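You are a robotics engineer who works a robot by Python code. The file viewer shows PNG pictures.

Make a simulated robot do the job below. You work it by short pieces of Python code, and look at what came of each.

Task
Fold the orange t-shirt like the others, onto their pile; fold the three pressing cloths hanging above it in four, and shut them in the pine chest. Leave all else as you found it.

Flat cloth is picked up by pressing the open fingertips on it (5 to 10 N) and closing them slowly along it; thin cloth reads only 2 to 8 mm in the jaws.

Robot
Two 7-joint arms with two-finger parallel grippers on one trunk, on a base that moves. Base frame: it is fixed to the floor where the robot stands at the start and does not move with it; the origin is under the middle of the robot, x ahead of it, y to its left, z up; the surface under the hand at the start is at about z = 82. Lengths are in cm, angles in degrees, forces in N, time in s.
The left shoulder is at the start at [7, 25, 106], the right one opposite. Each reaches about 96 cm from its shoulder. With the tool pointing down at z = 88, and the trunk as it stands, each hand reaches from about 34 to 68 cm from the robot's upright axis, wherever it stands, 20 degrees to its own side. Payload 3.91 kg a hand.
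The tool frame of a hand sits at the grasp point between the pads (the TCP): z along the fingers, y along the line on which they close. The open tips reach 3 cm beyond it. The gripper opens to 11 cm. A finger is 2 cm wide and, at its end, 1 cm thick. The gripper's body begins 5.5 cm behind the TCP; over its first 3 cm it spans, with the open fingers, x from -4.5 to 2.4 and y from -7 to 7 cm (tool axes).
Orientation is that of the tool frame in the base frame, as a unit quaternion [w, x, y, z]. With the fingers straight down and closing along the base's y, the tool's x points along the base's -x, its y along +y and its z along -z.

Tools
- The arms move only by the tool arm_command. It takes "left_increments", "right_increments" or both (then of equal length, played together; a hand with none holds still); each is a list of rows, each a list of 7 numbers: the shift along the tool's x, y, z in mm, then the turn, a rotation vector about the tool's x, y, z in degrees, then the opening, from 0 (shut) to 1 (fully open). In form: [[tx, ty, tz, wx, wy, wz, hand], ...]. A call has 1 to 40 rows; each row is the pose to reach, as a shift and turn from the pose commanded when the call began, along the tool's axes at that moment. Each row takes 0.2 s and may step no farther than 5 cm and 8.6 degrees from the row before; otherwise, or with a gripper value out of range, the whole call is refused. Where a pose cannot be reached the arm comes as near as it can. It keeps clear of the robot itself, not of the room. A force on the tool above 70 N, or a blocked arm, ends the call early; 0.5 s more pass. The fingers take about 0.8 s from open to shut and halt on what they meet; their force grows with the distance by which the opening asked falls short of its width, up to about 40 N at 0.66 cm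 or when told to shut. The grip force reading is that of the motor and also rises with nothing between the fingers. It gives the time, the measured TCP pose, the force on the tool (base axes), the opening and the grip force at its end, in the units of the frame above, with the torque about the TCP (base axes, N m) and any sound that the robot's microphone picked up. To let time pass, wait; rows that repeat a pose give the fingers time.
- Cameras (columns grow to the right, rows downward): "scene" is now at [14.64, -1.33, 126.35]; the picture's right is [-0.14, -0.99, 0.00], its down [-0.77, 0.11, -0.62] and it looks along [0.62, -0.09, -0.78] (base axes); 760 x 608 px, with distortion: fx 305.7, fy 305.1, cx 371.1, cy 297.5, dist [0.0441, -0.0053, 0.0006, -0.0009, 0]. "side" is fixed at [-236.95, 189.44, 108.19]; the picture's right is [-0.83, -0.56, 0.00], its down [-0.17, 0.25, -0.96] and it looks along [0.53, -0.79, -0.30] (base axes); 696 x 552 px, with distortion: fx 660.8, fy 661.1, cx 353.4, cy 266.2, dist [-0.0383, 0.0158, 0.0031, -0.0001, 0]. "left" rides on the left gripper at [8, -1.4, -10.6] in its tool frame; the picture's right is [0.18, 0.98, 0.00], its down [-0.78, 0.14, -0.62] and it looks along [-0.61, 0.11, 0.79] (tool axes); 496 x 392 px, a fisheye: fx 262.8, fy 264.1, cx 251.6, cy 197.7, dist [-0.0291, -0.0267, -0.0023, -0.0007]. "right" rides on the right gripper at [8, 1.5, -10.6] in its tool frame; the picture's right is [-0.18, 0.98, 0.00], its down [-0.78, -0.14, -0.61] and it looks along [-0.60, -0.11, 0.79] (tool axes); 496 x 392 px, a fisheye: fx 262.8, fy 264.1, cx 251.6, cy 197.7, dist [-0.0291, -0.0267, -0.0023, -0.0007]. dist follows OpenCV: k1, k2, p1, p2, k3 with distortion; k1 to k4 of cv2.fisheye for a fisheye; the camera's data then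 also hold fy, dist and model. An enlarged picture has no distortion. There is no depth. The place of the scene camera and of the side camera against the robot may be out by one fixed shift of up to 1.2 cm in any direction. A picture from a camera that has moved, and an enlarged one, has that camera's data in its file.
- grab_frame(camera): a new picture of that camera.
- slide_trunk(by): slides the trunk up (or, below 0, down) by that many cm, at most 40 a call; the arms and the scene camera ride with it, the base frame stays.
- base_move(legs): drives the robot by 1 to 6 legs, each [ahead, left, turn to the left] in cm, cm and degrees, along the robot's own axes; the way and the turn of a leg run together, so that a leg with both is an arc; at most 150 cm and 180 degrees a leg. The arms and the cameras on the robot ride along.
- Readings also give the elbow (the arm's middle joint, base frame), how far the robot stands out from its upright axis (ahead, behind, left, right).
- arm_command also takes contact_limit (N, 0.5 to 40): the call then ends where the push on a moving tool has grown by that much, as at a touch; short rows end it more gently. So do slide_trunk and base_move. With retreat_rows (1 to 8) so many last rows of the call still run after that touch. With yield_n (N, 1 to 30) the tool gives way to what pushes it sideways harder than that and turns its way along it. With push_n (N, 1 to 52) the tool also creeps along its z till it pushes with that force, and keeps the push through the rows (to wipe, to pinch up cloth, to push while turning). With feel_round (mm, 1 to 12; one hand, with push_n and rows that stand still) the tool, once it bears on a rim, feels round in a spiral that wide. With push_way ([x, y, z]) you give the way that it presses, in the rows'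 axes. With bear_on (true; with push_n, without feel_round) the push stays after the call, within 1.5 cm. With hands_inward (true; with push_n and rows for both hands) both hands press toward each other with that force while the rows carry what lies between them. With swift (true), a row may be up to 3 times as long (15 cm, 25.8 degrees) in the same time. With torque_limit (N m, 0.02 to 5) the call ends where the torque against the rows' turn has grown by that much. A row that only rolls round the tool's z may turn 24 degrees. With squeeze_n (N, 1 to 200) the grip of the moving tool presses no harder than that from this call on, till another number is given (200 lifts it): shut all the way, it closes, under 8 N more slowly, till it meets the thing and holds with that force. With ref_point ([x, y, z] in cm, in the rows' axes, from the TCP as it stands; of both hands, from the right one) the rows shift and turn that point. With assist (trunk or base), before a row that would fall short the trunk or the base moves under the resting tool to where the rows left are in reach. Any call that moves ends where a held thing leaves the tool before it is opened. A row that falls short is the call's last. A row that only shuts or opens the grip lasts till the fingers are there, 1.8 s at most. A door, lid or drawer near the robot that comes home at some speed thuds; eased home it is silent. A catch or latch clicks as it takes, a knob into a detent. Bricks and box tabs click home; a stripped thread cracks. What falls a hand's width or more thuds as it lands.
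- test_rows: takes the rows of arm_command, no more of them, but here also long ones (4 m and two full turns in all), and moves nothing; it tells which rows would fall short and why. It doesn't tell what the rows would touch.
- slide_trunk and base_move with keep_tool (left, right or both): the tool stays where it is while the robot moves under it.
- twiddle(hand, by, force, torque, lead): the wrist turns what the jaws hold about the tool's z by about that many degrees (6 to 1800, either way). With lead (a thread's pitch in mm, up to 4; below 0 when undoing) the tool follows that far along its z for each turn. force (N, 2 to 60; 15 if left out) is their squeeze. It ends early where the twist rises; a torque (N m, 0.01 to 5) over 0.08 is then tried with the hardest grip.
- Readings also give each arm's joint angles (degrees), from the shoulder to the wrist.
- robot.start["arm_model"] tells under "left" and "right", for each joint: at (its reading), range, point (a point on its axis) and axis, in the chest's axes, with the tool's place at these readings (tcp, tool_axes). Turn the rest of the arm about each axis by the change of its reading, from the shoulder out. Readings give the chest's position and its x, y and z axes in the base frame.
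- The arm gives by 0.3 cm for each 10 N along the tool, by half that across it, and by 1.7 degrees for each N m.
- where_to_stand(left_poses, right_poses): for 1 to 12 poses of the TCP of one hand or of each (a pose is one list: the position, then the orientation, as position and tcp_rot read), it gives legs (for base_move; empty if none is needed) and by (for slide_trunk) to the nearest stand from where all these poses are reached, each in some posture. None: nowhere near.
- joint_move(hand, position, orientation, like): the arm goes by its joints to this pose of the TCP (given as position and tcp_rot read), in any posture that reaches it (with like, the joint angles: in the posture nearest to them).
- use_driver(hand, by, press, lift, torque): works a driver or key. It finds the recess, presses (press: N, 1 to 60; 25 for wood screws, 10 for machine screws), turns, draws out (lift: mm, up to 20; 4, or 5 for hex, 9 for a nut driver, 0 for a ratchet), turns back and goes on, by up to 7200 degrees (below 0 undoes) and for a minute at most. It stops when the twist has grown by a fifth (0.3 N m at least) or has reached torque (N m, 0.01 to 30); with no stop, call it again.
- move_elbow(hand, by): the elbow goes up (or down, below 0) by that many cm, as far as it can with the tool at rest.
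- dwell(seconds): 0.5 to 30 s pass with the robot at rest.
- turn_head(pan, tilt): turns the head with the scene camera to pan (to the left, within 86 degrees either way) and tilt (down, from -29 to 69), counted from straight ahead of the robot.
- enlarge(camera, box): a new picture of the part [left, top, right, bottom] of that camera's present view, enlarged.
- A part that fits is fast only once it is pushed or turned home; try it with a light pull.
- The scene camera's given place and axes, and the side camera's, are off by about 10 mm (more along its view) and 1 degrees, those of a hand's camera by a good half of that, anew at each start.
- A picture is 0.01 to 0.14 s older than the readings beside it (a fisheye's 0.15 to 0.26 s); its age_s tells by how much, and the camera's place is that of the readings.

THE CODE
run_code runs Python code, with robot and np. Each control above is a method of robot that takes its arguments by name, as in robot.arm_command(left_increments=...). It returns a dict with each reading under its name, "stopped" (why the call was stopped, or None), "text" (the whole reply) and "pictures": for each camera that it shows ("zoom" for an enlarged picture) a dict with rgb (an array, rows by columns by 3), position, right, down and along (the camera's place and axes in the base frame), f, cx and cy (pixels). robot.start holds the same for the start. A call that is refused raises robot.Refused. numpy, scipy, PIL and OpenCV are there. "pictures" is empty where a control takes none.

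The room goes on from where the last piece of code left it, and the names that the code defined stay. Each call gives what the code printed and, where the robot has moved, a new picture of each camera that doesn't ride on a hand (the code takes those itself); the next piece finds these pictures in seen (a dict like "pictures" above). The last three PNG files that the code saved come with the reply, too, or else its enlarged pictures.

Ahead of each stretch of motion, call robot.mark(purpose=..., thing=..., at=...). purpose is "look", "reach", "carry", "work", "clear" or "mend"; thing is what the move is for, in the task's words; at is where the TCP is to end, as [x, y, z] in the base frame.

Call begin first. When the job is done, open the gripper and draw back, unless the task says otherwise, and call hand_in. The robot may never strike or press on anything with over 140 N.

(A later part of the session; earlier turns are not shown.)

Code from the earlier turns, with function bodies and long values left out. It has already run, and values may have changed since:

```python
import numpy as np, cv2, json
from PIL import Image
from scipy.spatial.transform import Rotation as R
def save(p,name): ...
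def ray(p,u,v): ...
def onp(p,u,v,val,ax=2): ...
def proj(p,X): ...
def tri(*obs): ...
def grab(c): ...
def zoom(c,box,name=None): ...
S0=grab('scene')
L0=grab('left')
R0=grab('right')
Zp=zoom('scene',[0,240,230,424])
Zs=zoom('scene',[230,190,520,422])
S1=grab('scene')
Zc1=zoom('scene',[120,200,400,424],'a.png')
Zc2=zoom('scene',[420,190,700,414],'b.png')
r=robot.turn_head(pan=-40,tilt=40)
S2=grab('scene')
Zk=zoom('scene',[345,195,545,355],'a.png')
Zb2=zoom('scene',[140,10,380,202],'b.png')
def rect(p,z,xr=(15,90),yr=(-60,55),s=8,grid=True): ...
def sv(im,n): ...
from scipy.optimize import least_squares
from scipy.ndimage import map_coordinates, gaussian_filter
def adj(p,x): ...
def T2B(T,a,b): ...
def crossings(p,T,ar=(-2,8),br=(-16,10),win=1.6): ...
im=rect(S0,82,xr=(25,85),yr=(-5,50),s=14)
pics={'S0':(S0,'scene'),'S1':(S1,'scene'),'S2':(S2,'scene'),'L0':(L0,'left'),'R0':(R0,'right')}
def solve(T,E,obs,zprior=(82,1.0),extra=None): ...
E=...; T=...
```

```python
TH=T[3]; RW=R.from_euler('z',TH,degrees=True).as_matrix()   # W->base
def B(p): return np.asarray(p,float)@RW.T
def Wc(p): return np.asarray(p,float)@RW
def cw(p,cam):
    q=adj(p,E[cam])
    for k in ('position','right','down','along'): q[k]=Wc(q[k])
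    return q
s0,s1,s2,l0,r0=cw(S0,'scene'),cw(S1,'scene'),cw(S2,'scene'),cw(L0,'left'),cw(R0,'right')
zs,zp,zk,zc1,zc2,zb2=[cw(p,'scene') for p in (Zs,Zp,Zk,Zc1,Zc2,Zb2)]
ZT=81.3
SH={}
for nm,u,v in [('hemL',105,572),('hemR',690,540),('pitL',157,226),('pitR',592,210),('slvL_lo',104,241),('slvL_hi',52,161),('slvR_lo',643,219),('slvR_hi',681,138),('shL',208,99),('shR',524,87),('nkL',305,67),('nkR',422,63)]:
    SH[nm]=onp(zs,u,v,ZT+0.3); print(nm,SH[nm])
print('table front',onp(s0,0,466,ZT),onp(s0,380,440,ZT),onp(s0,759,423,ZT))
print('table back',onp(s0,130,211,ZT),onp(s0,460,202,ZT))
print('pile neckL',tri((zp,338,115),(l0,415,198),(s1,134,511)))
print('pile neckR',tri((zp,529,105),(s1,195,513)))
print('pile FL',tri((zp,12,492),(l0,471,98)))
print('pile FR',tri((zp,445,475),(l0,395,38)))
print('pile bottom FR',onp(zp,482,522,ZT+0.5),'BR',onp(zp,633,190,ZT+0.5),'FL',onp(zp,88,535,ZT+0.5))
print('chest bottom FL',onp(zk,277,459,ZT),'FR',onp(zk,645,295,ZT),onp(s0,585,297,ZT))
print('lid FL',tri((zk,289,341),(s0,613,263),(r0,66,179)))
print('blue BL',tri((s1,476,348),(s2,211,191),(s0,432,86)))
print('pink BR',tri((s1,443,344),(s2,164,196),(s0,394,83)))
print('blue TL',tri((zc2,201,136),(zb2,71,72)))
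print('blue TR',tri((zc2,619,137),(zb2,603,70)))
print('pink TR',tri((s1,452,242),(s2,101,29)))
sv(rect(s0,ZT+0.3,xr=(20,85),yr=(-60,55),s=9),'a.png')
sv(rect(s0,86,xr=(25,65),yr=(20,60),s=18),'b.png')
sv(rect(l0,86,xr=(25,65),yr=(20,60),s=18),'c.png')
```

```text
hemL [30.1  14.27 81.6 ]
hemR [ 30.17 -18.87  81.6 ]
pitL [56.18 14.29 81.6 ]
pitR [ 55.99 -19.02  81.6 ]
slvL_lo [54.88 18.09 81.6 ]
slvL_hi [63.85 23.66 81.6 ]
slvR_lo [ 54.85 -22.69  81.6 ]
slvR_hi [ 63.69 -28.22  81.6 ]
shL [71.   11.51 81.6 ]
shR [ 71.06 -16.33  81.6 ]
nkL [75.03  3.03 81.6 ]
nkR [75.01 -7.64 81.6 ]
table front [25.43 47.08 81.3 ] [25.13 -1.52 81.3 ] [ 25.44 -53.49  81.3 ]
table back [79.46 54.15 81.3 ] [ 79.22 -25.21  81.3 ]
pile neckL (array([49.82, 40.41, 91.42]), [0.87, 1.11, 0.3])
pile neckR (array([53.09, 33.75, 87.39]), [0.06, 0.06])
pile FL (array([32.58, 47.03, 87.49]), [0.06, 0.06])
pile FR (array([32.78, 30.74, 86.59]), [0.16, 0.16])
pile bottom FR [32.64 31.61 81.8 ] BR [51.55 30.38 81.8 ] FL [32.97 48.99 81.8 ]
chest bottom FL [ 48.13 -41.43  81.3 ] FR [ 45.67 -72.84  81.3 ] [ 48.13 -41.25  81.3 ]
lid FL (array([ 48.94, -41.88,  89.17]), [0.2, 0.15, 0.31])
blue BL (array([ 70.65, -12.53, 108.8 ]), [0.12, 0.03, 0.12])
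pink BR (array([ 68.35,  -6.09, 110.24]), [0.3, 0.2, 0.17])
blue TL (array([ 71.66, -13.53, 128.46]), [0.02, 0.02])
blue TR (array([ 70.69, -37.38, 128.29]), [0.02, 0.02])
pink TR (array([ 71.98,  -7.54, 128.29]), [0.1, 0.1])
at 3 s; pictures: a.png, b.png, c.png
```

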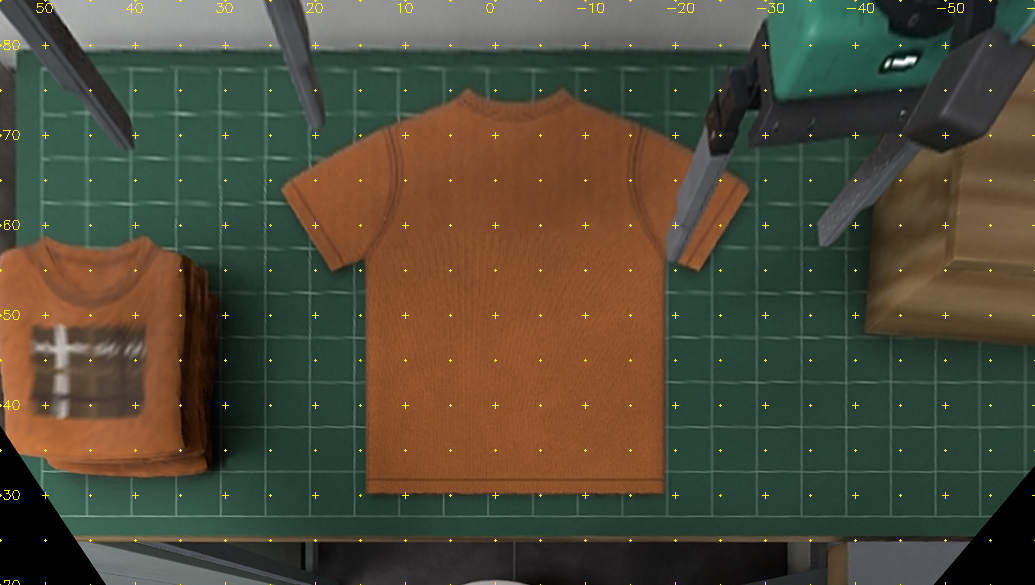

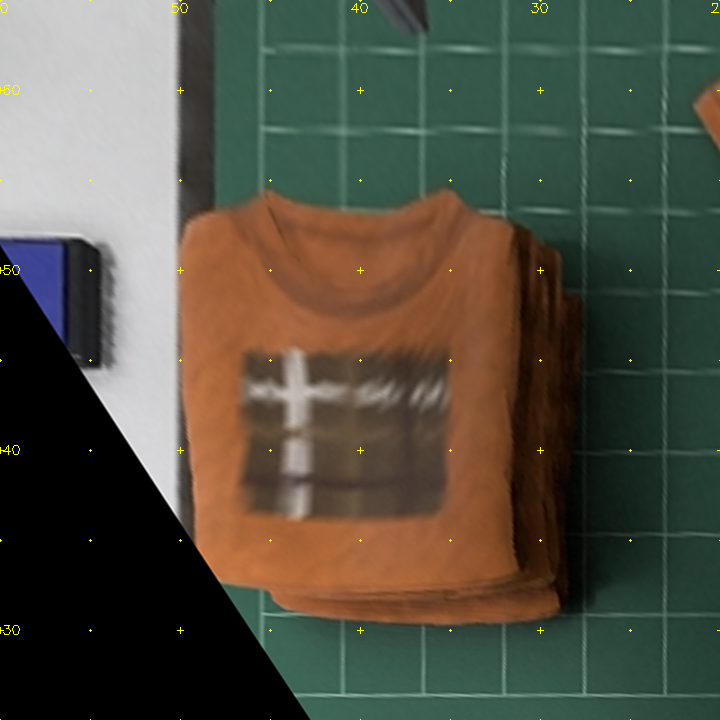

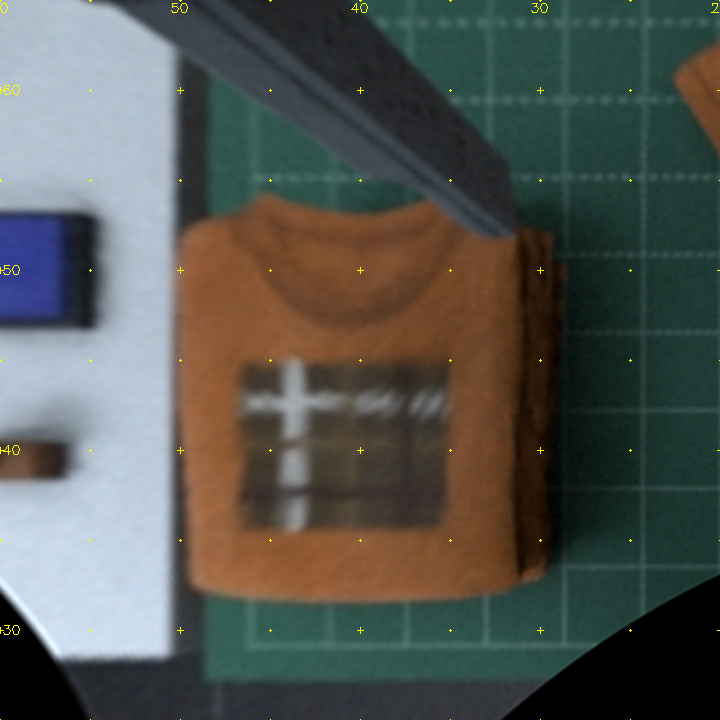

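```python
from scipy.spatial.transform import Slerp
from scipy.interpolate import PchipInterpolator
ST={'r':r}
R0t=np.diag([-1.,1.,-1.])
def ori(yaw=0,lean=0,roll=0):
    # yaw about vertical; lean>0: the wrist leans toward the camera side (tool +x); roll: about tool x
    return R.from_euler('z',yaw,degrees=True)*R.from_matrix(R0t)*R.from_euler('y',-lean,degrees=True)*R.from_euler('x',roll,degrees=True)
RWr=R.from_matrix(RW)
def meas(h,r=None):
    r=r or ST['r']; q=r[h+'_tcp_rot']
    return Wc(r[h+'_position']), RWr.inv()*R.from_quat([q[1],q[2],q[3],q[0]])
CMD={h:[*meas(h),1.0] for h in ('left','right')}
def sync(hs=('left','right')):
    for h in hs: CMD[h][0],CMD[h][1]=meas(h)
def tip2tcp(tip,o): return np.asarray(tip,float)-3.0*o.apply([0,0,1])
def low2tcp(pt,o):
    # pt: lowest edge of the fingertip (finger 2 cm wide)
    x=o.apply([1,0,0]); s=-np.sign(x[2])*min(1,abs(x[2])/0.1)
    return np.asarray(pt,float)-3.0*o.apply([0,0,1])-s*0.9*x
def torows(h,poses):
    p0,o0,_=CMD[h]; rows=[]
    for p,o,g in poses:
        rows.append([*(o0.inv().apply(p-p0)*10),*np.degrees((o0.inv()*o).as_rotvec()),float(np.clip(g,0,1))])
    return [[float(v) for v in w] for w in rows]
def dense(start,wps,N=400):
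    P=[start]+list(wps); t=np.arange(len(P)); s=np.linspace(0,len(P)-1,N*(len(P)-1)+1)
    pos=PchipInterpolator(t,np.array([w[0] for w in P]))(s) 
    rot=Slerp(t,R.concatenate([w[1] for w in P]))(s); g=np.interp(s,t,[w[2] for w in P])
    return pos,rot,g
def plan(left=None,right=None,v=3.5,w=7.5,gs=0.25,ease=True,start=None):
    D={h:dense((start or CMD)[h],wp,100) for h,wp in (('left',left),('right',right)) if wp}
    c=0
    for pos,rot,g in D.values():
        c=np.maximum(c,np.maximum.reduce([np.linalg.norm(np.diff(pos,axis=0),axis=1)/v,np.degrees((rot[:-1].inv()*rot[1:]).magnitude())/w,np.abs(np.diff(g))/gs]))
    c=np.concatenate([[0],np.cumsum(c+1e-9)]); tot=c[-1]
    n=int(np.ceil(tot))+(2 if ease else 0); n=max(n,1)
    st=np.ones(n)
    if ease and n>=4: st[0]=st[-1]=0.35; st[1]=st[-2]=0.75
    u=np.cumsum(st)/st.sum()*tot; idx=np.clip(np.searchsorted(c,u-1e-9),0,len(c)-1); idx[-1]=len(c)-1
    return {h:[(pos[i],rot[int(i)],g[i]) for i in idx] for h,(pos,rot,g) in D.items()}
def status(r=None):
    r=r or ST['r']
    for h in ('left','right'):
        p,o=meas(h,r); print(h,'p',p,'z',o.apply([0,0,1]),'F',Wc(r[h+'_wrist_force']),'open',r[h+'_opening'],'gf',r[h+'_finger_force'],'q',np.round(r[h+'_joint angles']).astype(int),'elb',Wc(r[h+'_elbow']).round())
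    print('t',r['time_s'],'stopped',r['stopped'])
def run(pl,quiet=False,**kw):
    n=len(next(iter(pl.values()))); k=0; per=int(np.ceil(n/np.ceil(n/40)))
    while k<n:
        m=min(per,n-k)
        while any(np.degrees((CMD[h][1].inv()*ps[j][1]).magnitude())>176 for h,ps in pl.items() for j in range(k,k+m)): m-=1
        r=robot.arm_command(**{h+'_increments':torows(h,ps[k:k+m]) for h,ps in pl.items()},**kw); ST['r']=r
        for h,ps in pl.items(): CMD[h]=list(ps[k+m-1])
        ex=[l for l in r['text'].split('\n') if not l.startswith(('time_s','left_','right_','trunk travel','robot x','stands out','chest ','head pan'))]
        if ex: print('\n'.join(ex))
        if r['stopped'] or 'push_n' in kw:
            sync(pl.keys())
            if r['stopped']: break
        else:
            for h in pl:
                p,o=meas(h); e=np.linalg.norm(p-CMD[h][0]); a=np.degrees((o.inv()*CMD[h][1]).magnitude())
                if e>0.6 or a>2.5: print('OFF',h,e,a)
        k+=m
    if not quiet: status()
    return r
def test(pl):
    n=len(next(iter(pl.values()))); idx=np.unique(np.linspace(0,n-1,min(n,40)).round().astype(int))
    print(n,robot.test_rows(**{h+'_increments':torows(h,[ps[i] for i in idx]) for h,ps in pl.items()})['text'])
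def mark(purpose,thing,at): robot.mark(purpose=purpose,thing=thing,at=[float(v) for v in B(at)])
def cam(c): return cw(grab(c),c)
def zcam(c,box,name=None): return cw(zoom(c,box,name),c)
def qb(p,o):
    q=(RWr*o).as_quat(); return [float(v) for v in [*B(p),q[3],q[0],q[1],q[2]]]
print(ori(-90,30).apply([1,0,0]),ori(-90,30).apply([0,0,1]))
oL=ori(-58,30); oR=ori(-90,30)
pL=low2tcp([59.8,20.0,ZT+0.3],oL); pR=low2tcp([32.8,13.4,ZT+0.3],oR)
oL2=ori(-122,-45); oR2=ori(-90,-45)
pL2=low2tcp([59.8,-6.3,ZT+1],oL2); pR2=low2tcp([32.8,0.3,ZT+1],oR2)
up=np.array([0,0,1.])
pl=plan(left=[(pL+3*up,oL,.4),(pL,oL,.4),(np.array([59,6.8,95]),ori(-90,0),.4),(pL2,oL2,.4)],right=[(pR+3*up,oR,.4),(pR,oR,.4),(np.array([32.8,6.8,90]),ori(-90,0),.4),(pR2,oR2,.4)])
test(pl)
print(robot.where_to_stand(left_poses=[qb(pL,oL),qb(pL2,oL2)],right_poses=[qb(pR,oR),qb(pR2,oR2)])['text'])
```

```text
[-0.    0.87 -0.5 ] [ 0.   -0.5  -0.87]
31 right hand would fall short: row 29, 30, 31 (row 29: joint 4 at its end (1 is at the shoulder); short by 1.6 cm and 6.0 degrees; the last pose is in reach with the trunk moved by 5.0 cm; with assist the robot looks for a place from which the rows are in reach)
legs: [[0.0, -7.5, 0.0]]
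by: 0.0
at 3 s; pictures: scene, side
```

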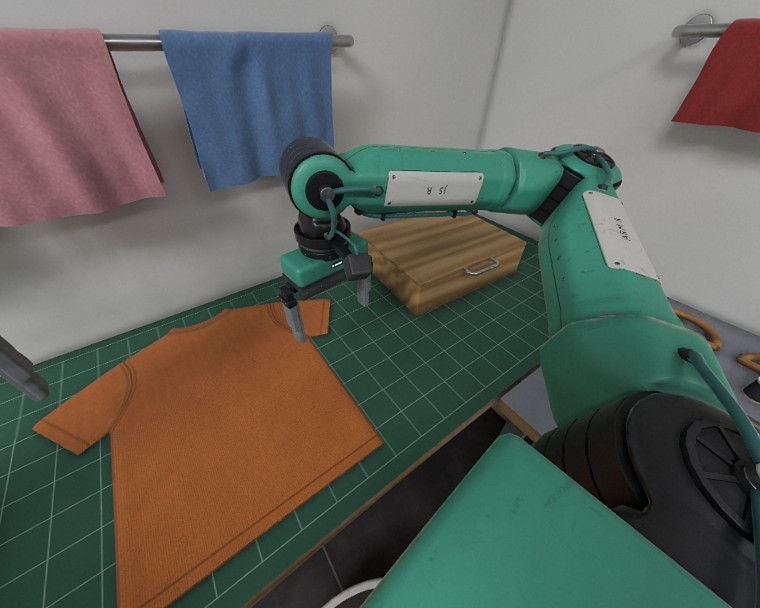

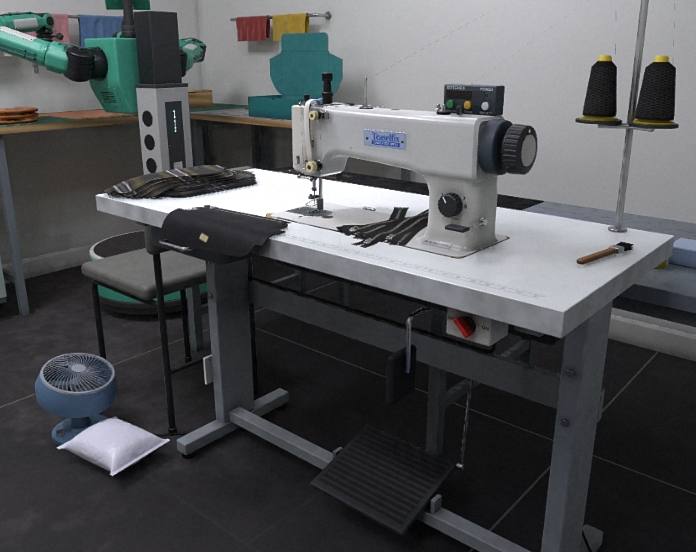

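```python
AM=robot.start['arm_model']
def chest(r=None):
    r=r or ST['r']; A=np.array(r['chest axes']).T
    return Wc(r['chest position']), RW.T@A
def fk(h,q,ch):
    m=AM[h]; Rm=np.eye(3); t=np.zeros(3); pts=[]; axs=[]
    for i in range(7):
        p=np.array(m['point'][i]); a=np.array(m['axis'][i]); a=a/np.linalg.norm(a)
        pts.append(Rm@p+t); axs.append(Rm@a)
        Ri=R.from_rotvec(a*np.radians(q[i]-m['at'][i])).as_matrix()
        t=t+Rm@(p-Ri@p); Rm=Rm@Ri
    c,A=ch
    return A@(Rm@np.array(m['tcp'])+t)+c, A@Rm@np.array(m['tool_axes']).T, np.array(pts)@A.T+c, np.array(axs)@A.T
def ik(h,p,o,q0,ch,it=25,cen=0.15):
    rg=np.array(AM[h]['range']); q=np.array(q0,float); mid=rg.mean(1); half=(rg[:,1]-rg[:,0])/2
    for k in range(it):
        P,Rm,pts,axs=fk(h,q,ch)
        e=np.concatenate([p-P,20*(o*R.from_matrix(Rm).inv()).as_rotvec()])
        J=np.concatenate([np.cross(axs,P-pts),20*axs],1).T
        u=(q-mid)/half; Wt=np.diag(1/(1+30*np.abs(u)**12))
        Jp=Wt@J.T@np.linalg.inv(J@Wt@J.T+1.0*np.eye(6))
        dq=Jp@e
        if k<it-6:
            n=np.linalg.svd(J)[2][-1]; dq+=n*(n@(-cen*u**7))
        dq=dq*min(1,0.25/np.abs(dq).max())
        q=np.clip(q+np.degrees(dq),rg[:,0]+1,rg[:,1]-1)
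    P,Rm,pts,axs=fk(h,q,ch)
    return q,np.linalg.norm(p-P),np.degrees((o*R.from_matrix(Rm).inv()).magnitude()),pts
def spheres(h,q,ch):
    P,Rm,pts,axs=fk(h,q,ch); S=[]
    for a in np.linspace(0.2,1,6): S.append([*(pts[1]+(pts[3]-pts[1])*a),7])
    for a in np.linspace(0.1,1,9): S.append([*(pts[3]+(pts[5]-pts[3])*a),6-1.0*a])
    for l,rr in [((0,0,-13),4.5),((-1,4.5,-8),3.5),((-1,-4.5,-8),3.5),((8,0,-10.6),3),((0,0,-2),2),((0,0,1.5),1.5)]: S.append([*(P+Rm@np.array(l)),rr])
    return np.array(S)
def sim(pl,dz=0,dxy=(0,0),q0=None,every=3,show=True):
    c,A=chest(); ch=(c+np.array([*dxy,dz]),A); q={h:np.array((q0 or {}).get(h,ST['r'][h+'_joint angles']),float) for h in ('left','right')}
    n=len(next(iter(pl.values()))); worst=dict(err=0,gap=99,table=99,xmax=0)
    for i in range(n):
        err=0
        for h in pl:
            q[h],e,a,_=ik(h,pl[h][i][0],pl[h][i][1],q[h],ch,it=12 if i else 30); err=max(err,e,a/3)
        Sl,Sr=spheres('left',q['left'],ch),spheres('right',q['right'],ch)
        gap=(np.linalg.norm(Sl[:,None,:3]-Sr[None,:,:3],axis=2)-Sl[:,None,3]-Sr[None,:,3]).min()
        Al=np.concatenate([Sl[:19],Sr[:19]]); tb=(Al[:,2]-Al[:,3]).min()-ZT; hi=Al[Al[:,2]+Al[:,3]>108]; xm=(hi[:,0]+hi[:,3]).max()
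        worst=dict(err=max(worst['err'],err),gap=min(worst['gap'],gap),table=min(worst['table'],tb),xmax=max(worst['xmax'],xm))
        if show and (i%every==0 or i==n-1): print(i,'err %.1f gap %.1f tab %.1f xhi %.0f'%(err,gap,tb,xm),q['left'].round().astype(int),q['right'].round().astype(int))
    print({k:round(float(v),1) for k,v in worst.items()})
    return q
print(fk('left',ST['r']['left_joint angles'],chest())[0],meas('left')[0])
for dz,dx in [(0,0),(12,0),(12,-6),(20,0)]:
    print(dz,dx); q=sim(pl,dz=dz,dxy=(dx,0),every=4)
```

```text
[ 46.45  17.29 105.59] [ 46.84  17.25 105.46]
0 0
0 err 0.0 gap 21.1 tab 19.4 xhi 52 [118  37 -96 111 114 -92  72] [ 111   57  -95  128  -74   94 -106]
4 err 0.0 gap 12.7 tab 17.6 xhi 56 [111  39 -96 111 103 -84  55] [ 114   35 -101  130  -76   87  -64]
8 err 0.0 gap 8.9 tab 14.0 xhi 58 [100  43 -94 109  93 -75  33] [ 116    6 -105  120  -72   85  -23]
12 err 0.0 gap 10.0 tab 10.5 xhi 59 [ 91  46 -90 106  90 -65   8] [ 114  -12 -107  104  -64   89    5]
16 err 0.0 gap 10.0 tab 6.5 xhi 52 [ 84  45 -88 103  90 -62 -11] [ 107  -13 -108  101  -66   90   22]
20 err 0.0 gap 10.6 tab 12.4 xhi 63 [ 97  26 -90  94  98 -84 -20] [ 110    3 -102  119  -73   78   26]
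24 err 0.0 gap 10.0 tab 12.2 xhi 62 [ 108    5 -104   83   99  -92  -31] [105  23 -99 135 -90  65  29]
28 err 2.4 gap 6.2 tab 6.9 xhi 57 [ 105  -15 -113   73   87  -98  -39] [  87   45  -99  143 -114   49   23]
30 err 3.1 gap 5.2 tab 4.5 xhi 54 [ 100  -19 -114   69   78 -102  -42] [  79   51  -97  143 -118   44   17]
{'err': 3.1, 'gap': 5.2, 'table': 4.5, 'xmax': 63.7}
12 0
0 err 0.0 gap 21.1 tab 21.0 xhi 52 [103  38 -96 116 100 -87  76] [  91   58  -94  130  -92   88 -104]
4 err 0.0 gap 12.7 tab 17.6 xhi 56 [ 96  40 -97 114  89 -79  58] [  94   34 -102  131  -97   88  -59]
8 err 0.0 gap 8.9 tab 14.0 xhi 58 [ 87  43 -95 109  80 -68  35] [  96    5 -109  119  -91   88  -17]
12 err 0.0 gap 10.0 tab 10.5 xhi 59 [ 78  44 -92 103  79 -57   7] [  94  -12 -111  102  -82   92   11]
16 err 0.0 gap 9.8 tab 6.5 xhi 55 [ 72  43 -89  99  81 -54 -14] [  87  -13 -112   96  -84   93   25]
20 err 0.0 gap 10.6 tab 12.4 xhi 63 [ 84  26 -91  94  86 -79 -20] [  91    3 -107  117  -93   81   30]
24 err 0.0 gap 10.0 tab 12.2 xhi 62 [  94    5 -103   83   86  -89  -27] [  85   23 -105  133 -112   68   30]
28 err 0.0 gap 8.2 tab 7.2 xhi 57 [  88  -16 -114   69   72  -98  -37] [  65   45 -101  139 -133   48   17]
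30 err 0.0 gap 7.2 tab 5.2 xhi 54 [  82  -20 -113   62   61 -102  -42] [  56   51  -95  137 -134   41    8]
{'err': 0.0, 'gap': 7.2, 'table': 5.2, 'xmax': 63.7}
12 -6
0 err 0.0 gap 21.1 tab 21.0 xhi 52 [102  34 -96 105  99 -88  68] [  92   55  -94  120  -91   88 -112]
4 err 0.0 gap 12.7 tab 17.6 xhi 56 [ 95  36 -96 102  90 -79  51] [  94   35 -101  122  -97   88  -69]
8 err 0.0 gap 8.9 tab 14.0 xhi 58 [ 86  38 -94  97  83 -68  27] [  96    9 -109  112  -92   89  -27]
12 err 0.0 gap 9.2 tab 10.5 xhi 59 [ 78  39 -89  91  83 -58  -1] [  94   -9 -112   96  -83   92    2]
16 err 0.0 gap 8.3 tab 6.5 xhi 54 [ 72  37 -87  86  85 -56 -22] [  88  -11 -113   90  -84   93   16]
20 err 0.0 gap 10.6 tab 12.4 xhi 63 [ 84  21 -90  81  87 -79 -29] [  91    6 -107  110  -92   81   20]
24 err 0.0 gap 10.0 tab 12.2 xhi 62 [  92    1 -102   70   85  -89  -37] [  85   26 -103  126 -107   66   18]
28 err 0.0 gap 6.0 tab 7.2 xhi 56 [  84  -18 -110   54   66  -97  -48] [  69   46  -98  131 -120   44    5]
30 err 0.2 gap 2.9 tab 5.2 xhi 50 [  75  -22 -104   47   49 -101  -56] [  62   50  -96  130 -120   36   -2]
{'err': 0.2, 'gap': 2.9, 'table': 5.2, 'xmax': 63.7}
20 0
0 err 0.0 gap 21.1 tab 21.0 xhi 52 [ 93  38 -97 117  89 -84  77] [  79   57  -94  129 -103   84 -105]
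4 err 0.0 gap 12.7 tab 17.6 xhi 56 [ 86  40 -97 113  79 -76  59] [  80   34 -102  128 -111   89  -60]
8 err 0.0 gap 8.9 tab 14.0 xhi 58 [ 77  41 -95 106  72 -64  34] [  83    6 -111  115 -104   91  -18]
12 err 0.0 gap 10.0 tab 10.5 xhi 59 [ 70  42 -92  98  73 -52   5] [  81  -11 -114   97  -94   94   10]
16 err 0.0 gap 9.6 tab 6.5 xhi 57 [ 65  41 -90  92  76 -49 -17] [  75  -12 -114   90  -95   94   23]
20 err 0.0 gap 10.6 tab 12.4 xhi 63 [ 76  25 -92  91  79 -75 -22] [  79    3 -110  112 -105   83   28]
24 err 0.0 gap 10.0 tab 12.2 xhi 62 [  84    4 -103   80   77  -88  -28] [  73   23 -108  128 -124   68   27]
28 err 0.0 gap 8.2 tab 7.2 xhi 57 [  77  -16 -112   62   60  -97  -39] [  53   45 -100  130 -140   43   10]
30 err 0.0 gap 6.2 tab 5.2 xhi 53 [  69  -21 -109   53   47 -100  -46] [  44   49  -93  128 -138   36    1]
{'err': 0.0, 'gap': 6.2, 'table': 5.2, 'xmax': 63.7}
at 3 s; pictures: none, as the robot has not moved
```

```python
def ext(r):
    ST['r']=r
    ex=[l for l in r['text'].split('\n') if not l.startswith(('time_s','left_','right_','stands out','chest axes'))]
    print('\n'.join(ex)); sync()
cuffL=SH['slvL_lo']+0.55*(SH['slvL_hi']-SH['slvL_lo']); nL=np.array([-0.53,0.85,0])
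gL=cuffL-1.1*nL; gL[2]=ZT+0.3; gR=np.array([32.9,13.2,ZT+0.3])
pL=low2tcp(gL,oL); pR=low2tcp(gR,oR)
mark('reach','orange t-shirt',pL)
ext(robot.turn_head(pan=-6,tilt=55))
ext(robot.slide_trunk(by=12,keep_tool='both'))
pl=plan(left=[(pL+6*up,oL,.32),(pL+1.5*up,oL,.32)],right=[(pR+6*up,oR,.32),(pR+1.5*up,oR,.32)])
test(pl)
run(pl)
l1=cam('left'); r1=cam('right'); save(l1,'l.png'); save(r1,'r.png')
```

```text
trunk travel left (down, up): [-49.5, 44.5]
robot x, y, heading: [-0.21, 0.02, 0.1]
chest position: [0.36, -0.06, 105.94]
head pan, tilt: [-6.0, 54.9]
trunk travel left (down, up): [-61.5, 32.5]
robot x, y, heading: [-0.21, 0.02, 0.1]
chest position: [0.41, -0.06, 117.87]
head pan, tilt: [-6.0, 54.9]
18 every row is in reach
left joints allow a turn about the tool's z of: [160.0, -180.0]
right joints allow a turn about the tool's z of: [150.0, -190.0]
left p [59.95 20.81 86.39] z [ 0.26 -0.43 -0.86] F [ 0.25 -0.48  0.1 ] open 3.54 gf 0.2 q [ 79  45 -98 100  84 -46  -9] elb [ 31.  55. 112.]
right p [32.84 13.95 86.35] z [ 0.   -0.5  -0.86] F [-0.2  -0.02 -0.6 ] open 3.51 gf 0.0 q [  87  -14 -110   96  -82   98   26] elb [ 46.  -9. 116.]
t 11.4 stopped None
at 11 s; pictures: scene, side, l.png, r.png
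```

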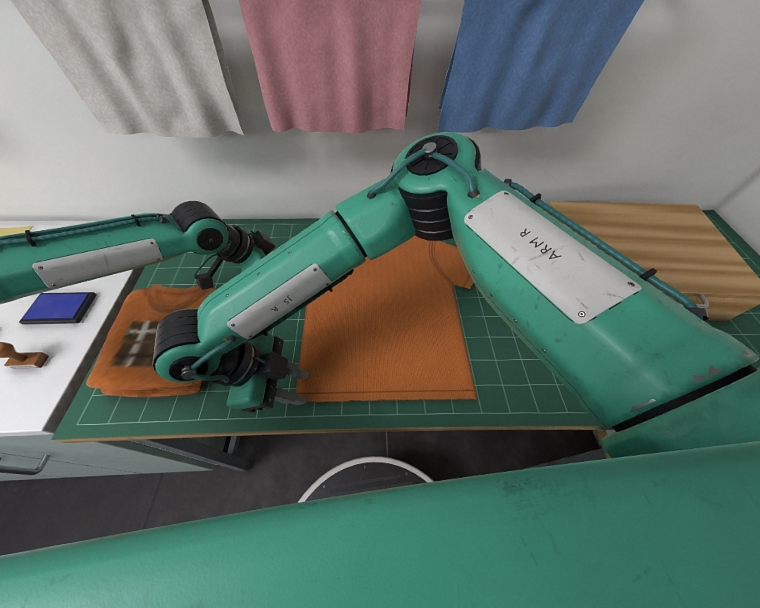

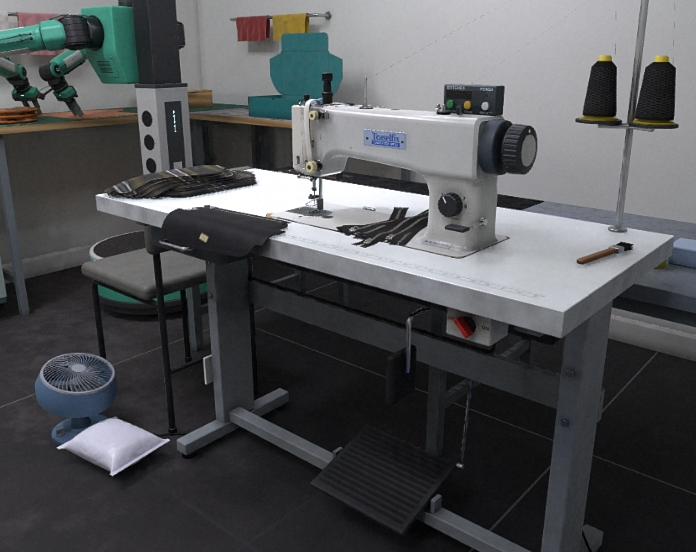

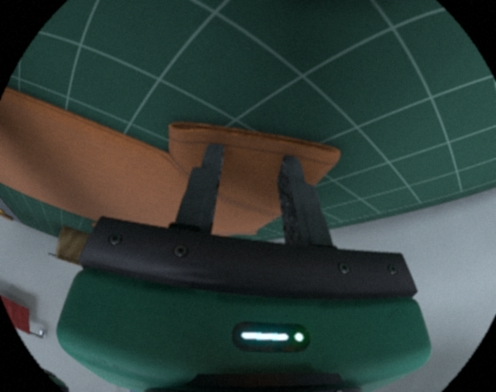

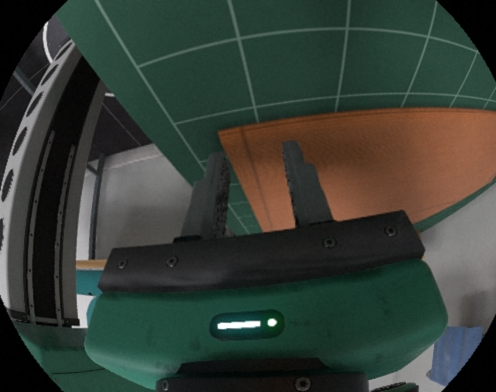

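```python
zl=zcam('left',[150,90,360,256],'l.png'); zr=zcam('right',[170,80,370,238],'r.png')
def tips(h,g=None):
    p,o=meas(h); g=ST['r'][h+'_opening'] if g is None else g
    return np.array([p+o.apply([sx*1.0,sy*g/2,3]) for sy in (-1,1) for sx in (1,-1)])
print(proj(zl,tips('left')));print(proj(zr,tips('right')))
print(onp(l1,169,123,ZT+.4),onp(l1,340,150,ZT+.4),onp(r1,218,132,ZT+.4),onp(r1,400,109,ZT+.4))
for p in (l1,r1):
    c=crossings(p,np.array([*Wc(T[:3]),0]))
    TW=np.array([*Wc(T[:3]),0])
    print(len(c),np.array([onp(p,u,v,ZT)-T2B(TW,a,b) for a,b,u,v in c]).round(2).tolist())
```

```text
[[181.7  223.12]
 [173.46 281.69]
 [306.01 243.86]
 [288.94 299.52]]
[[128.85 260.66]
 [145.3  317.52]
 [251.76 240.42]
 [259.65 300.02]]
[55.48 17.58 81.7 ] [64.44 23.59 81.7 ] [31.1  13.77 81.7 ] [43.41 13.9  81.7 ]
6 [[0.47, -0.87, 0.02], [0.63, -0.72, 0.02], [0.61, -0.59, 0.02], [0.41, -0.14, 0.02], [0.12, -0.03, 0.02], [0.11, -0.07, 0.02]]
0 []
at 11 s; pictures: l.png, r.png
```

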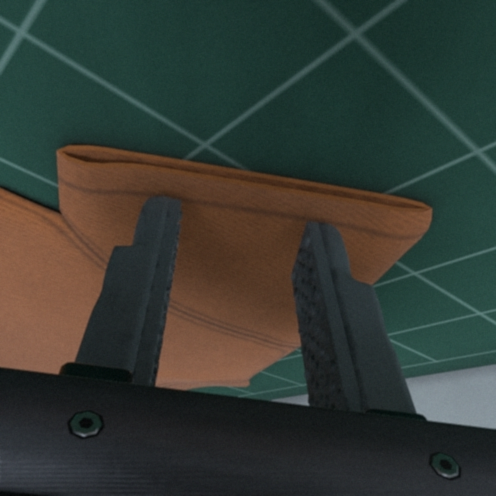

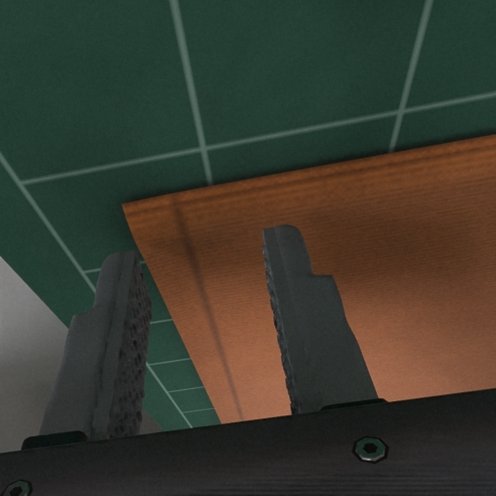

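```python
gL=gL+[0.5,-0.3,0]; gR=gR+[1.0,-0.5,0]
pL=low2tcp(gL,oL); pR=low2tcp(gR,oR)
mark('reach','orange t-shirt',pL)
def dn(o): return [float(v) for v in o.inv().apply([0,0,-1])]
pl={'left':[(pL+0.9*up,oL,.32)]+[(pL+0.6*up,oL,.32)]*7,'right':[(pR+0.9*up,oR,.32)]+[(pR+0.6*up,oR,.32)]*7}
r=run(pl,push_n=7,push_way=dn(oL))
print(tips('left'),tips('right'))
zl=zcam('left',[150,70,360,280],'l.png'); zr=zcam('right',[150,70,360,280],'r.png')
```

```text
left joints allow a turn about the tool's z of: [160.0, -180.0]
right joints allow a turn about the tool's z of: [150.0, -190.0]
left p [60.5  20.49 85.65] z [ 0.27 -0.43 -0.86] F [-0.81  1.02  6.8 ] open 3.54 gf 0.1 q [ 78  44 -98  99  84 -46 -10] elb [ 31.  55. 112.]
right p [33.83 13.53 85.29] z [ 0.   -0.5  -0.86] F [ 0.25 -1.38  5.3 ] open 3.51 gf 0.0 q [  86  -13 -112   95  -83   97   24] elb [ 47.  -9. 115.]
t 13.2 stopped None
[[59.34 18.99 82.56]
 [60.26 17.53 83.57]
 [62.33 20.88 82.55]
 [63.26 19.42 83.56]] [[32.08 12.87 82.19]
 [32.08 11.15 83.2 ]
 [35.59 12.88 82.2 ]
 [35.59 11.15 83.2 ]]
at 13 s; pictures: scene, side, l.png, r.png
```

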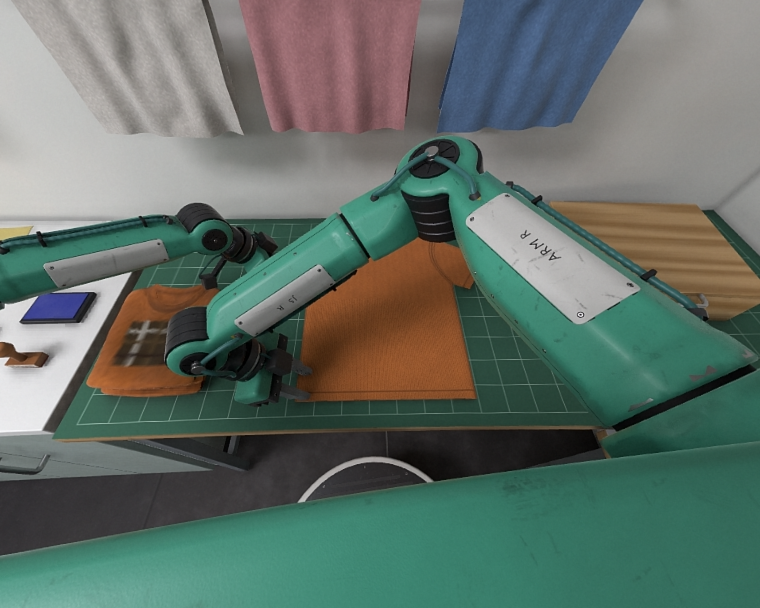

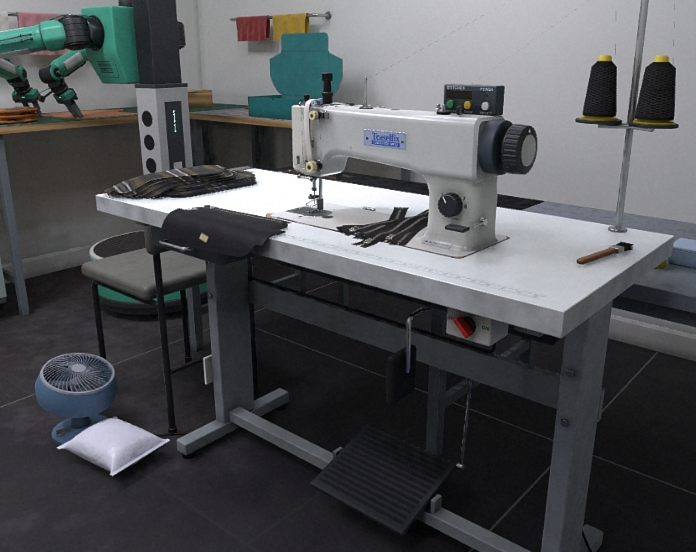

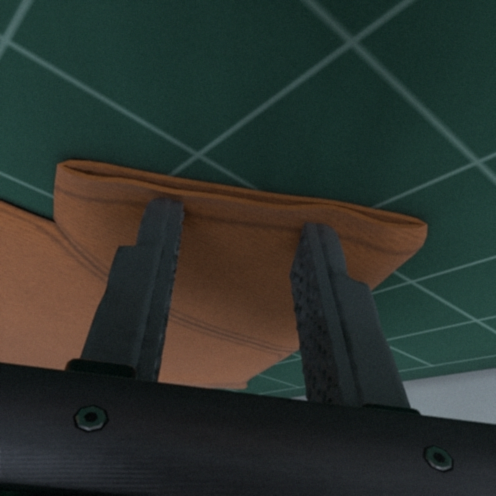

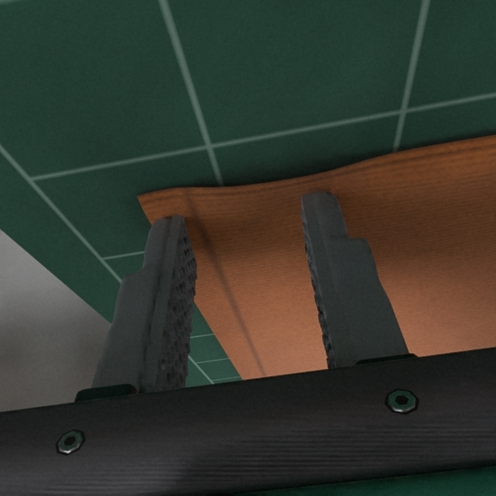

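```python
def pinch(shift,n=8,push=7,way=None,hold=2):
    pl={}
    for h,s in shift.items():
        p,o,g=CMD[h]; s=np.asarray(s,float)
        pl[h]=[(p+s*(k+1)/n,o,g*(1-(k+1)/n)) for k in range(n)]+[(p+s,o,0.)]*hold
    return run(pl,push_n=push,push_way=way or dn(CMD[list(shift)[0]][1]))
mark('work','orange t-shirt',CMD['left'][0])
r=pinch({'left':[0,0,0],'right':[1.4,0,0]})
HB=[150,70,360,280]
zl=zcam('left',HB,'l.png'); zr=zcam('right',HB,'r.png')
```

```text
left joints allow a turn about the tool's z of: [160.0, -180.0]
right joints allow a turn about the tool's z of: [150.0, -190.0]
left p [60.49 20.49 85.65] z [ 0.27 -0.43 -0.86] F [-0.11 -0.82  7.4 ] open 0.32 gf 14.0 q [ 78  44 -98  99  84 -46 -11] elb [ 31.  55. 112.]
right p [35.18 13.58 85.25] z [-0.   -0.5  -0.87] F [-2.3  -0.14  7.5 ] open 0.46 gf 10.6 q [  87  -12 -112   93  -83   97   22] elb [ 47. -10. 115.]
t 15.4 stopped None
at 15 s; pictures: scene, side, l.png, r.png
```

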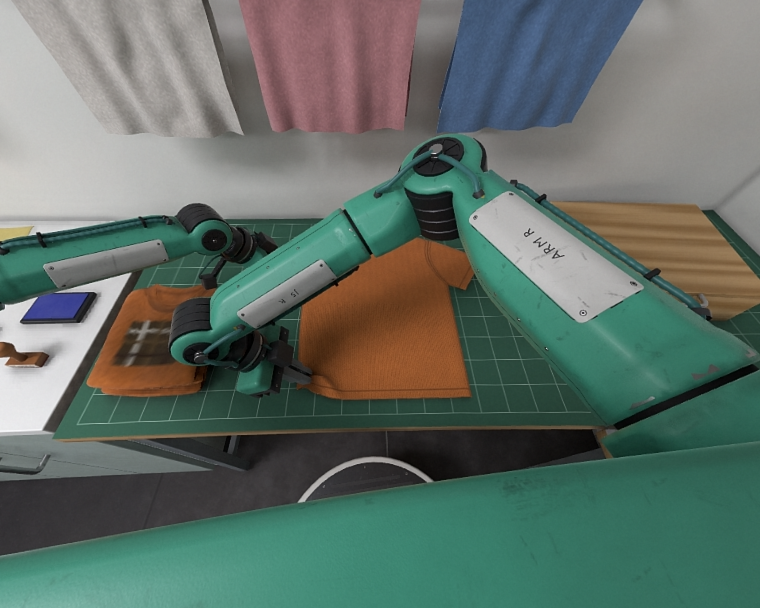

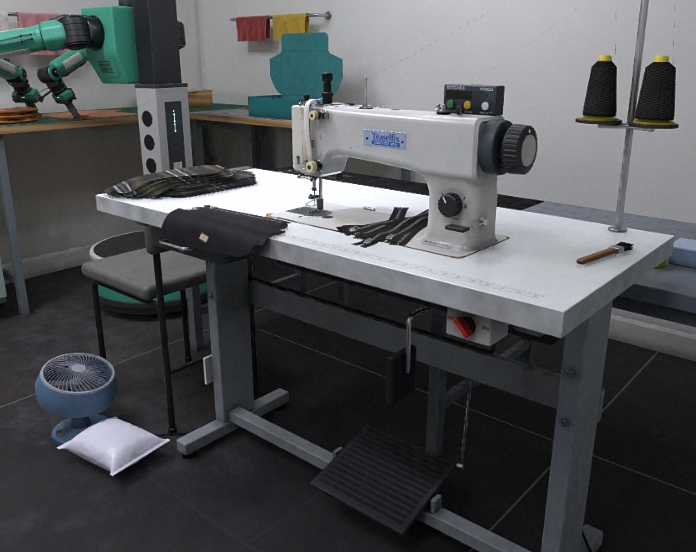

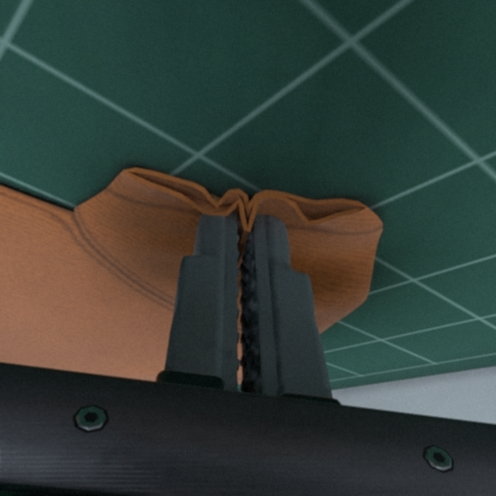

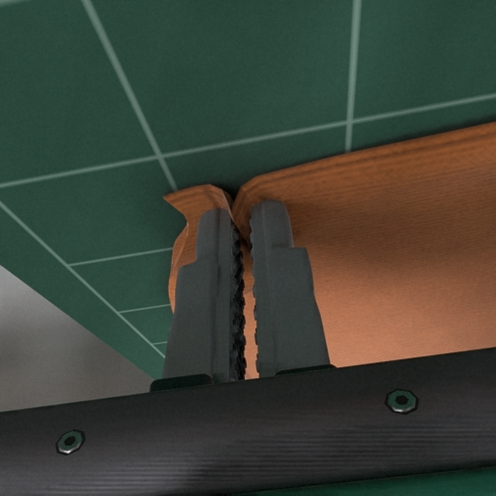

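```python
def corner(h,sx=1): 
    p,o=meas(h); return p+o.apply([sx,0,3])
def c2t(c,o,sx=1): return np.asarray(c,float)-o.apply([sx,0,3])
def arc(c0,c1,H,o0,o1,sx=1,n=10,g=0.,rp=1.0):
    # the pinched point goes over a half ellipse from c0 to c1, H above the start
    S=Slerp([0,1],R.concatenate([o0,o1])); w=[]
    for k in range(1,n+1):
        a=np.pi*k/n; s=(1-np.cos(a))/2
        c=c0+(c1-c0)*s; c[2]=c0[2]+(H-(c1[2]-c0[2])/2)*np.sin(a)+(c1[2]-c0[2])*s
        o=S((k/n)**rp); w.append((c2t(c,o,sx),o,g))
    return w
sA=cam('scene')
print('hemR',onp(sA,470,396,ZT+.4),'slvR_lo',onp(sA,467,289,ZT+.4))
cL,cR=corner('left'),corner('right'); print(cL,cR)
fL,fR=6.85-0.3+0.2,6.85-0.5+0.2
rL,rR=cL[1]-fL,cR[1]-fR
eL=np.array([cL[0],fL-(rL-1.4),cL[2]+2.0]); eR=np.array([cR[0]-0.3,fR-(rR-1.3),cR[2]+2.0])
pl=plan(left=arc(cL,eL,0.85*rL,oL,oL2),right=arc(cR,eR,0.88*rR,oR,oR2),v=2.2,w=6)
test(pl); q=sim(pl,show=False)
mark('work','orange t-shirt',pl['left'][-1][0])
run(pl)
zl=cam('left'); zr=cam('right'); save(zl,'l.png'); save(zr,'r.png')
```

```text
hemR [ 30.54 -17.71  81.7 ] slvR_lo [ 54.71 -22.01  81.7 ]
[60.84 19.92 82.56] [35.17 12.94 82.15]
20 every row is in reach
{'err': 0.0, 'gap': 5.6, 'table': 5.7, 'xmax': 66.9}
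left joints allow a turn about the tool's z of: [130.0, -220.0]
right joints allow a turn about the tool's z of: [230.0, -220.0]
left p [59.46 -7.6  85.63] z [ 0.37  0.61 -0.7 ] F [-0.63  0.23  5.3 ] open 0.32 gf 13.9 q [  87  -22 -119   62   70  -98  -41] elb [ 42.  13. 115.]
right p [34.94 -1.73 85.35] z [ 0.    0.71 -0.7 ] F [1.28 0.24 1.9 ] open 0.46 gf 10.3 q [  70   50 -108  136 -134   33   14] elb [ 38. -51. 108.]
t 20.0 stopped None
at 20 s; pictures: scene, side, l.png, r.png
```

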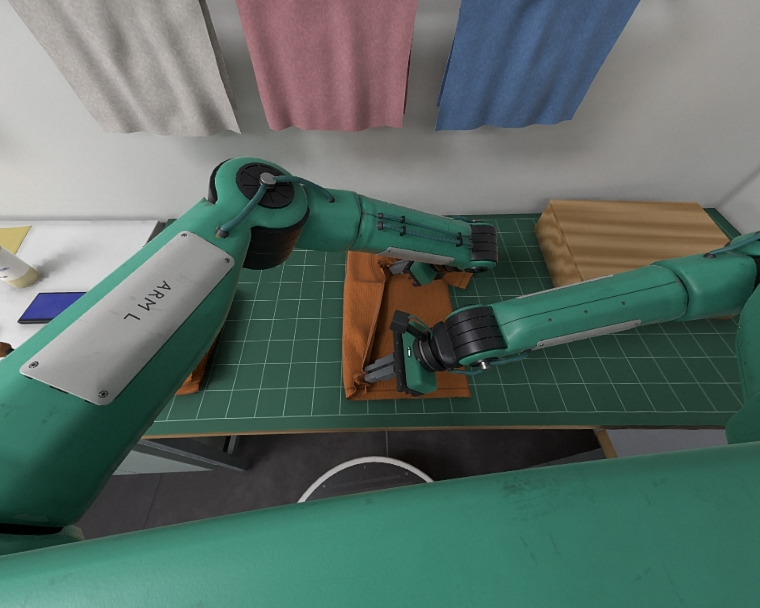

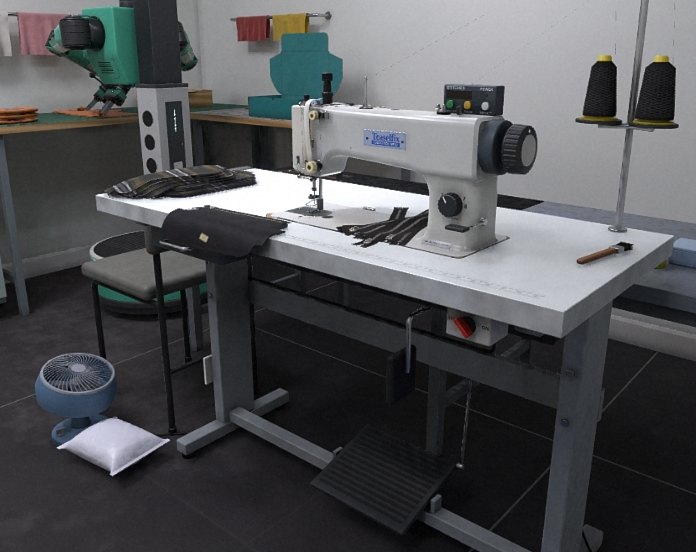

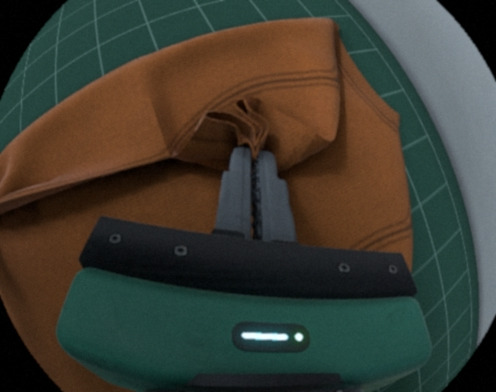

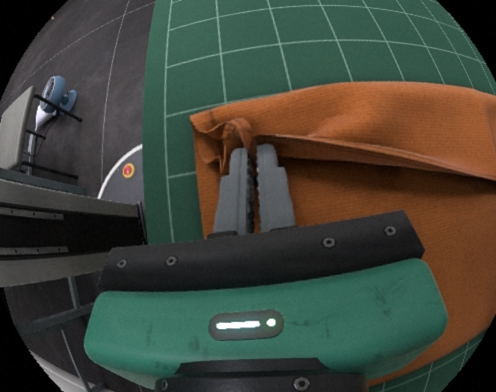

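```python
z=zcam('scene',[310,230,530,406],'a.png')
sv(rect(z,ZT+.8,xr=(25,80),yr=(-30,20),s=14),'b.png')
sv(np.concatenate([rect(zl,ZT+.8,xr=(25,80),yr=(-20,20),s=12),rect(zr,ZT+.8,xr=(25,80),yr=(-20,20),s=12)],1),'c.png')
```

```text
at 20 s; pictures: a.png, b.png, c.png
```

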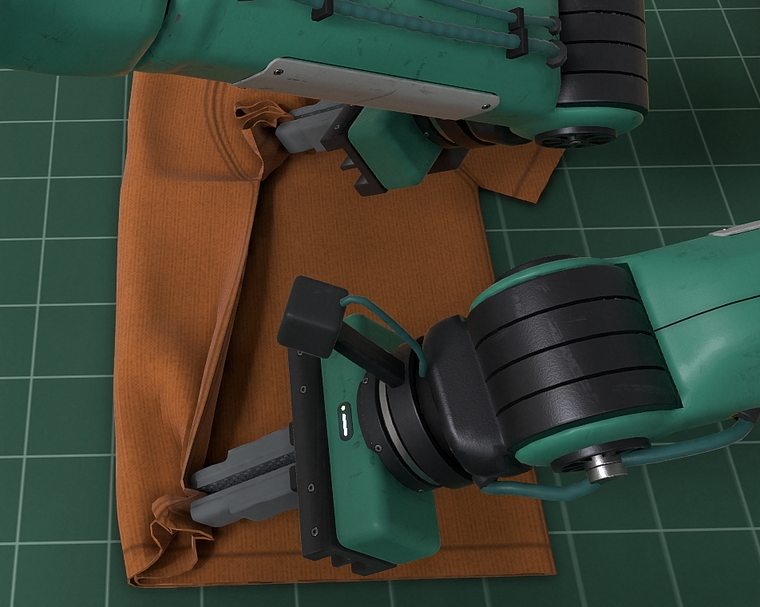

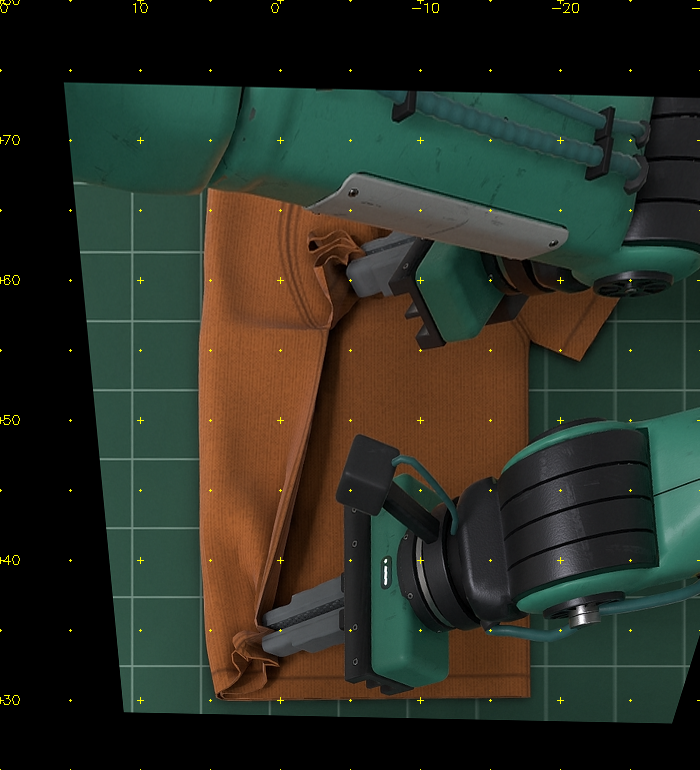

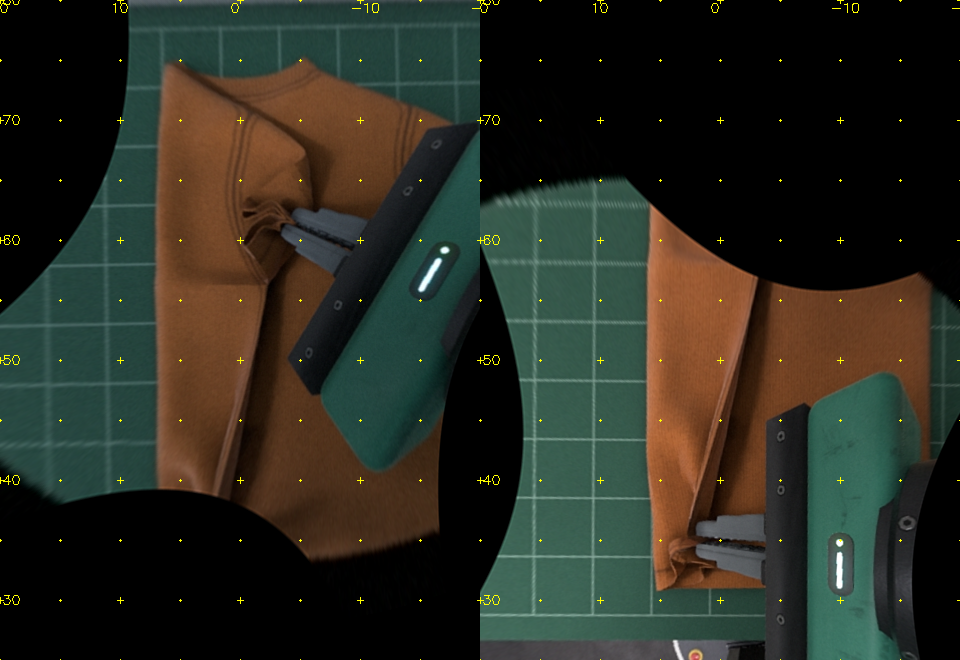

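```python
sync()
oLb=ori(-62,20); oRb=ori(-90,20)
bL=np.array([60.6,20.0,cL[2]+2.2]); bR=np.array([35.0,13.0,cR[2]+1.6])
pl=plan(left=arc(corner('left'),bL,6.0,CMD['left'][1],oLb),right=arc(corner('right'),bR,2.8,CMD['right'][1],oRb),v=2.8,w=7)
test(pl)
mark('mend','orange t-shirt',pl['left'][-1][0])
run(pl)
zl=cam('left'); zr=cam('right'); sv(np.concatenate([zl['rgb'],zr['rgb']],1),'l.png')
z=zcam('scene',[240,200,520,424],'a.png')
sv(rect(z,ZT+.5,xr=(25,80),yr=(-30,25),s=14),'b.png')
```

```text
16 every row is in reach
left joints allow a turn about the tool's z of: [160.0, -180.0]
right joints allow a turn about the tool's z of: [150.0, -190.0]
left p [60.57 20.27 87.61] z [ 0.16 -0.31 -0.94] F [-0.14 -0.62 -0.1 ] open 0.29 gf 13.0 q [ 78  40 -92  97  84 -62 -12] elb [ 33.  53. 111.]
right p [34.94 13.37 86.8 ] z [ 0.   -0.35 -0.94] F [-0.03  0.3  -0.5 ] open 0.43 gf 9.9 q [  88   -7 -108  101  -87   92   24] elb [ 48. -13. 116.]
t 23.6 stopped None
at 24 s; pictures: scene, side, l.png, a.png, b.png
```

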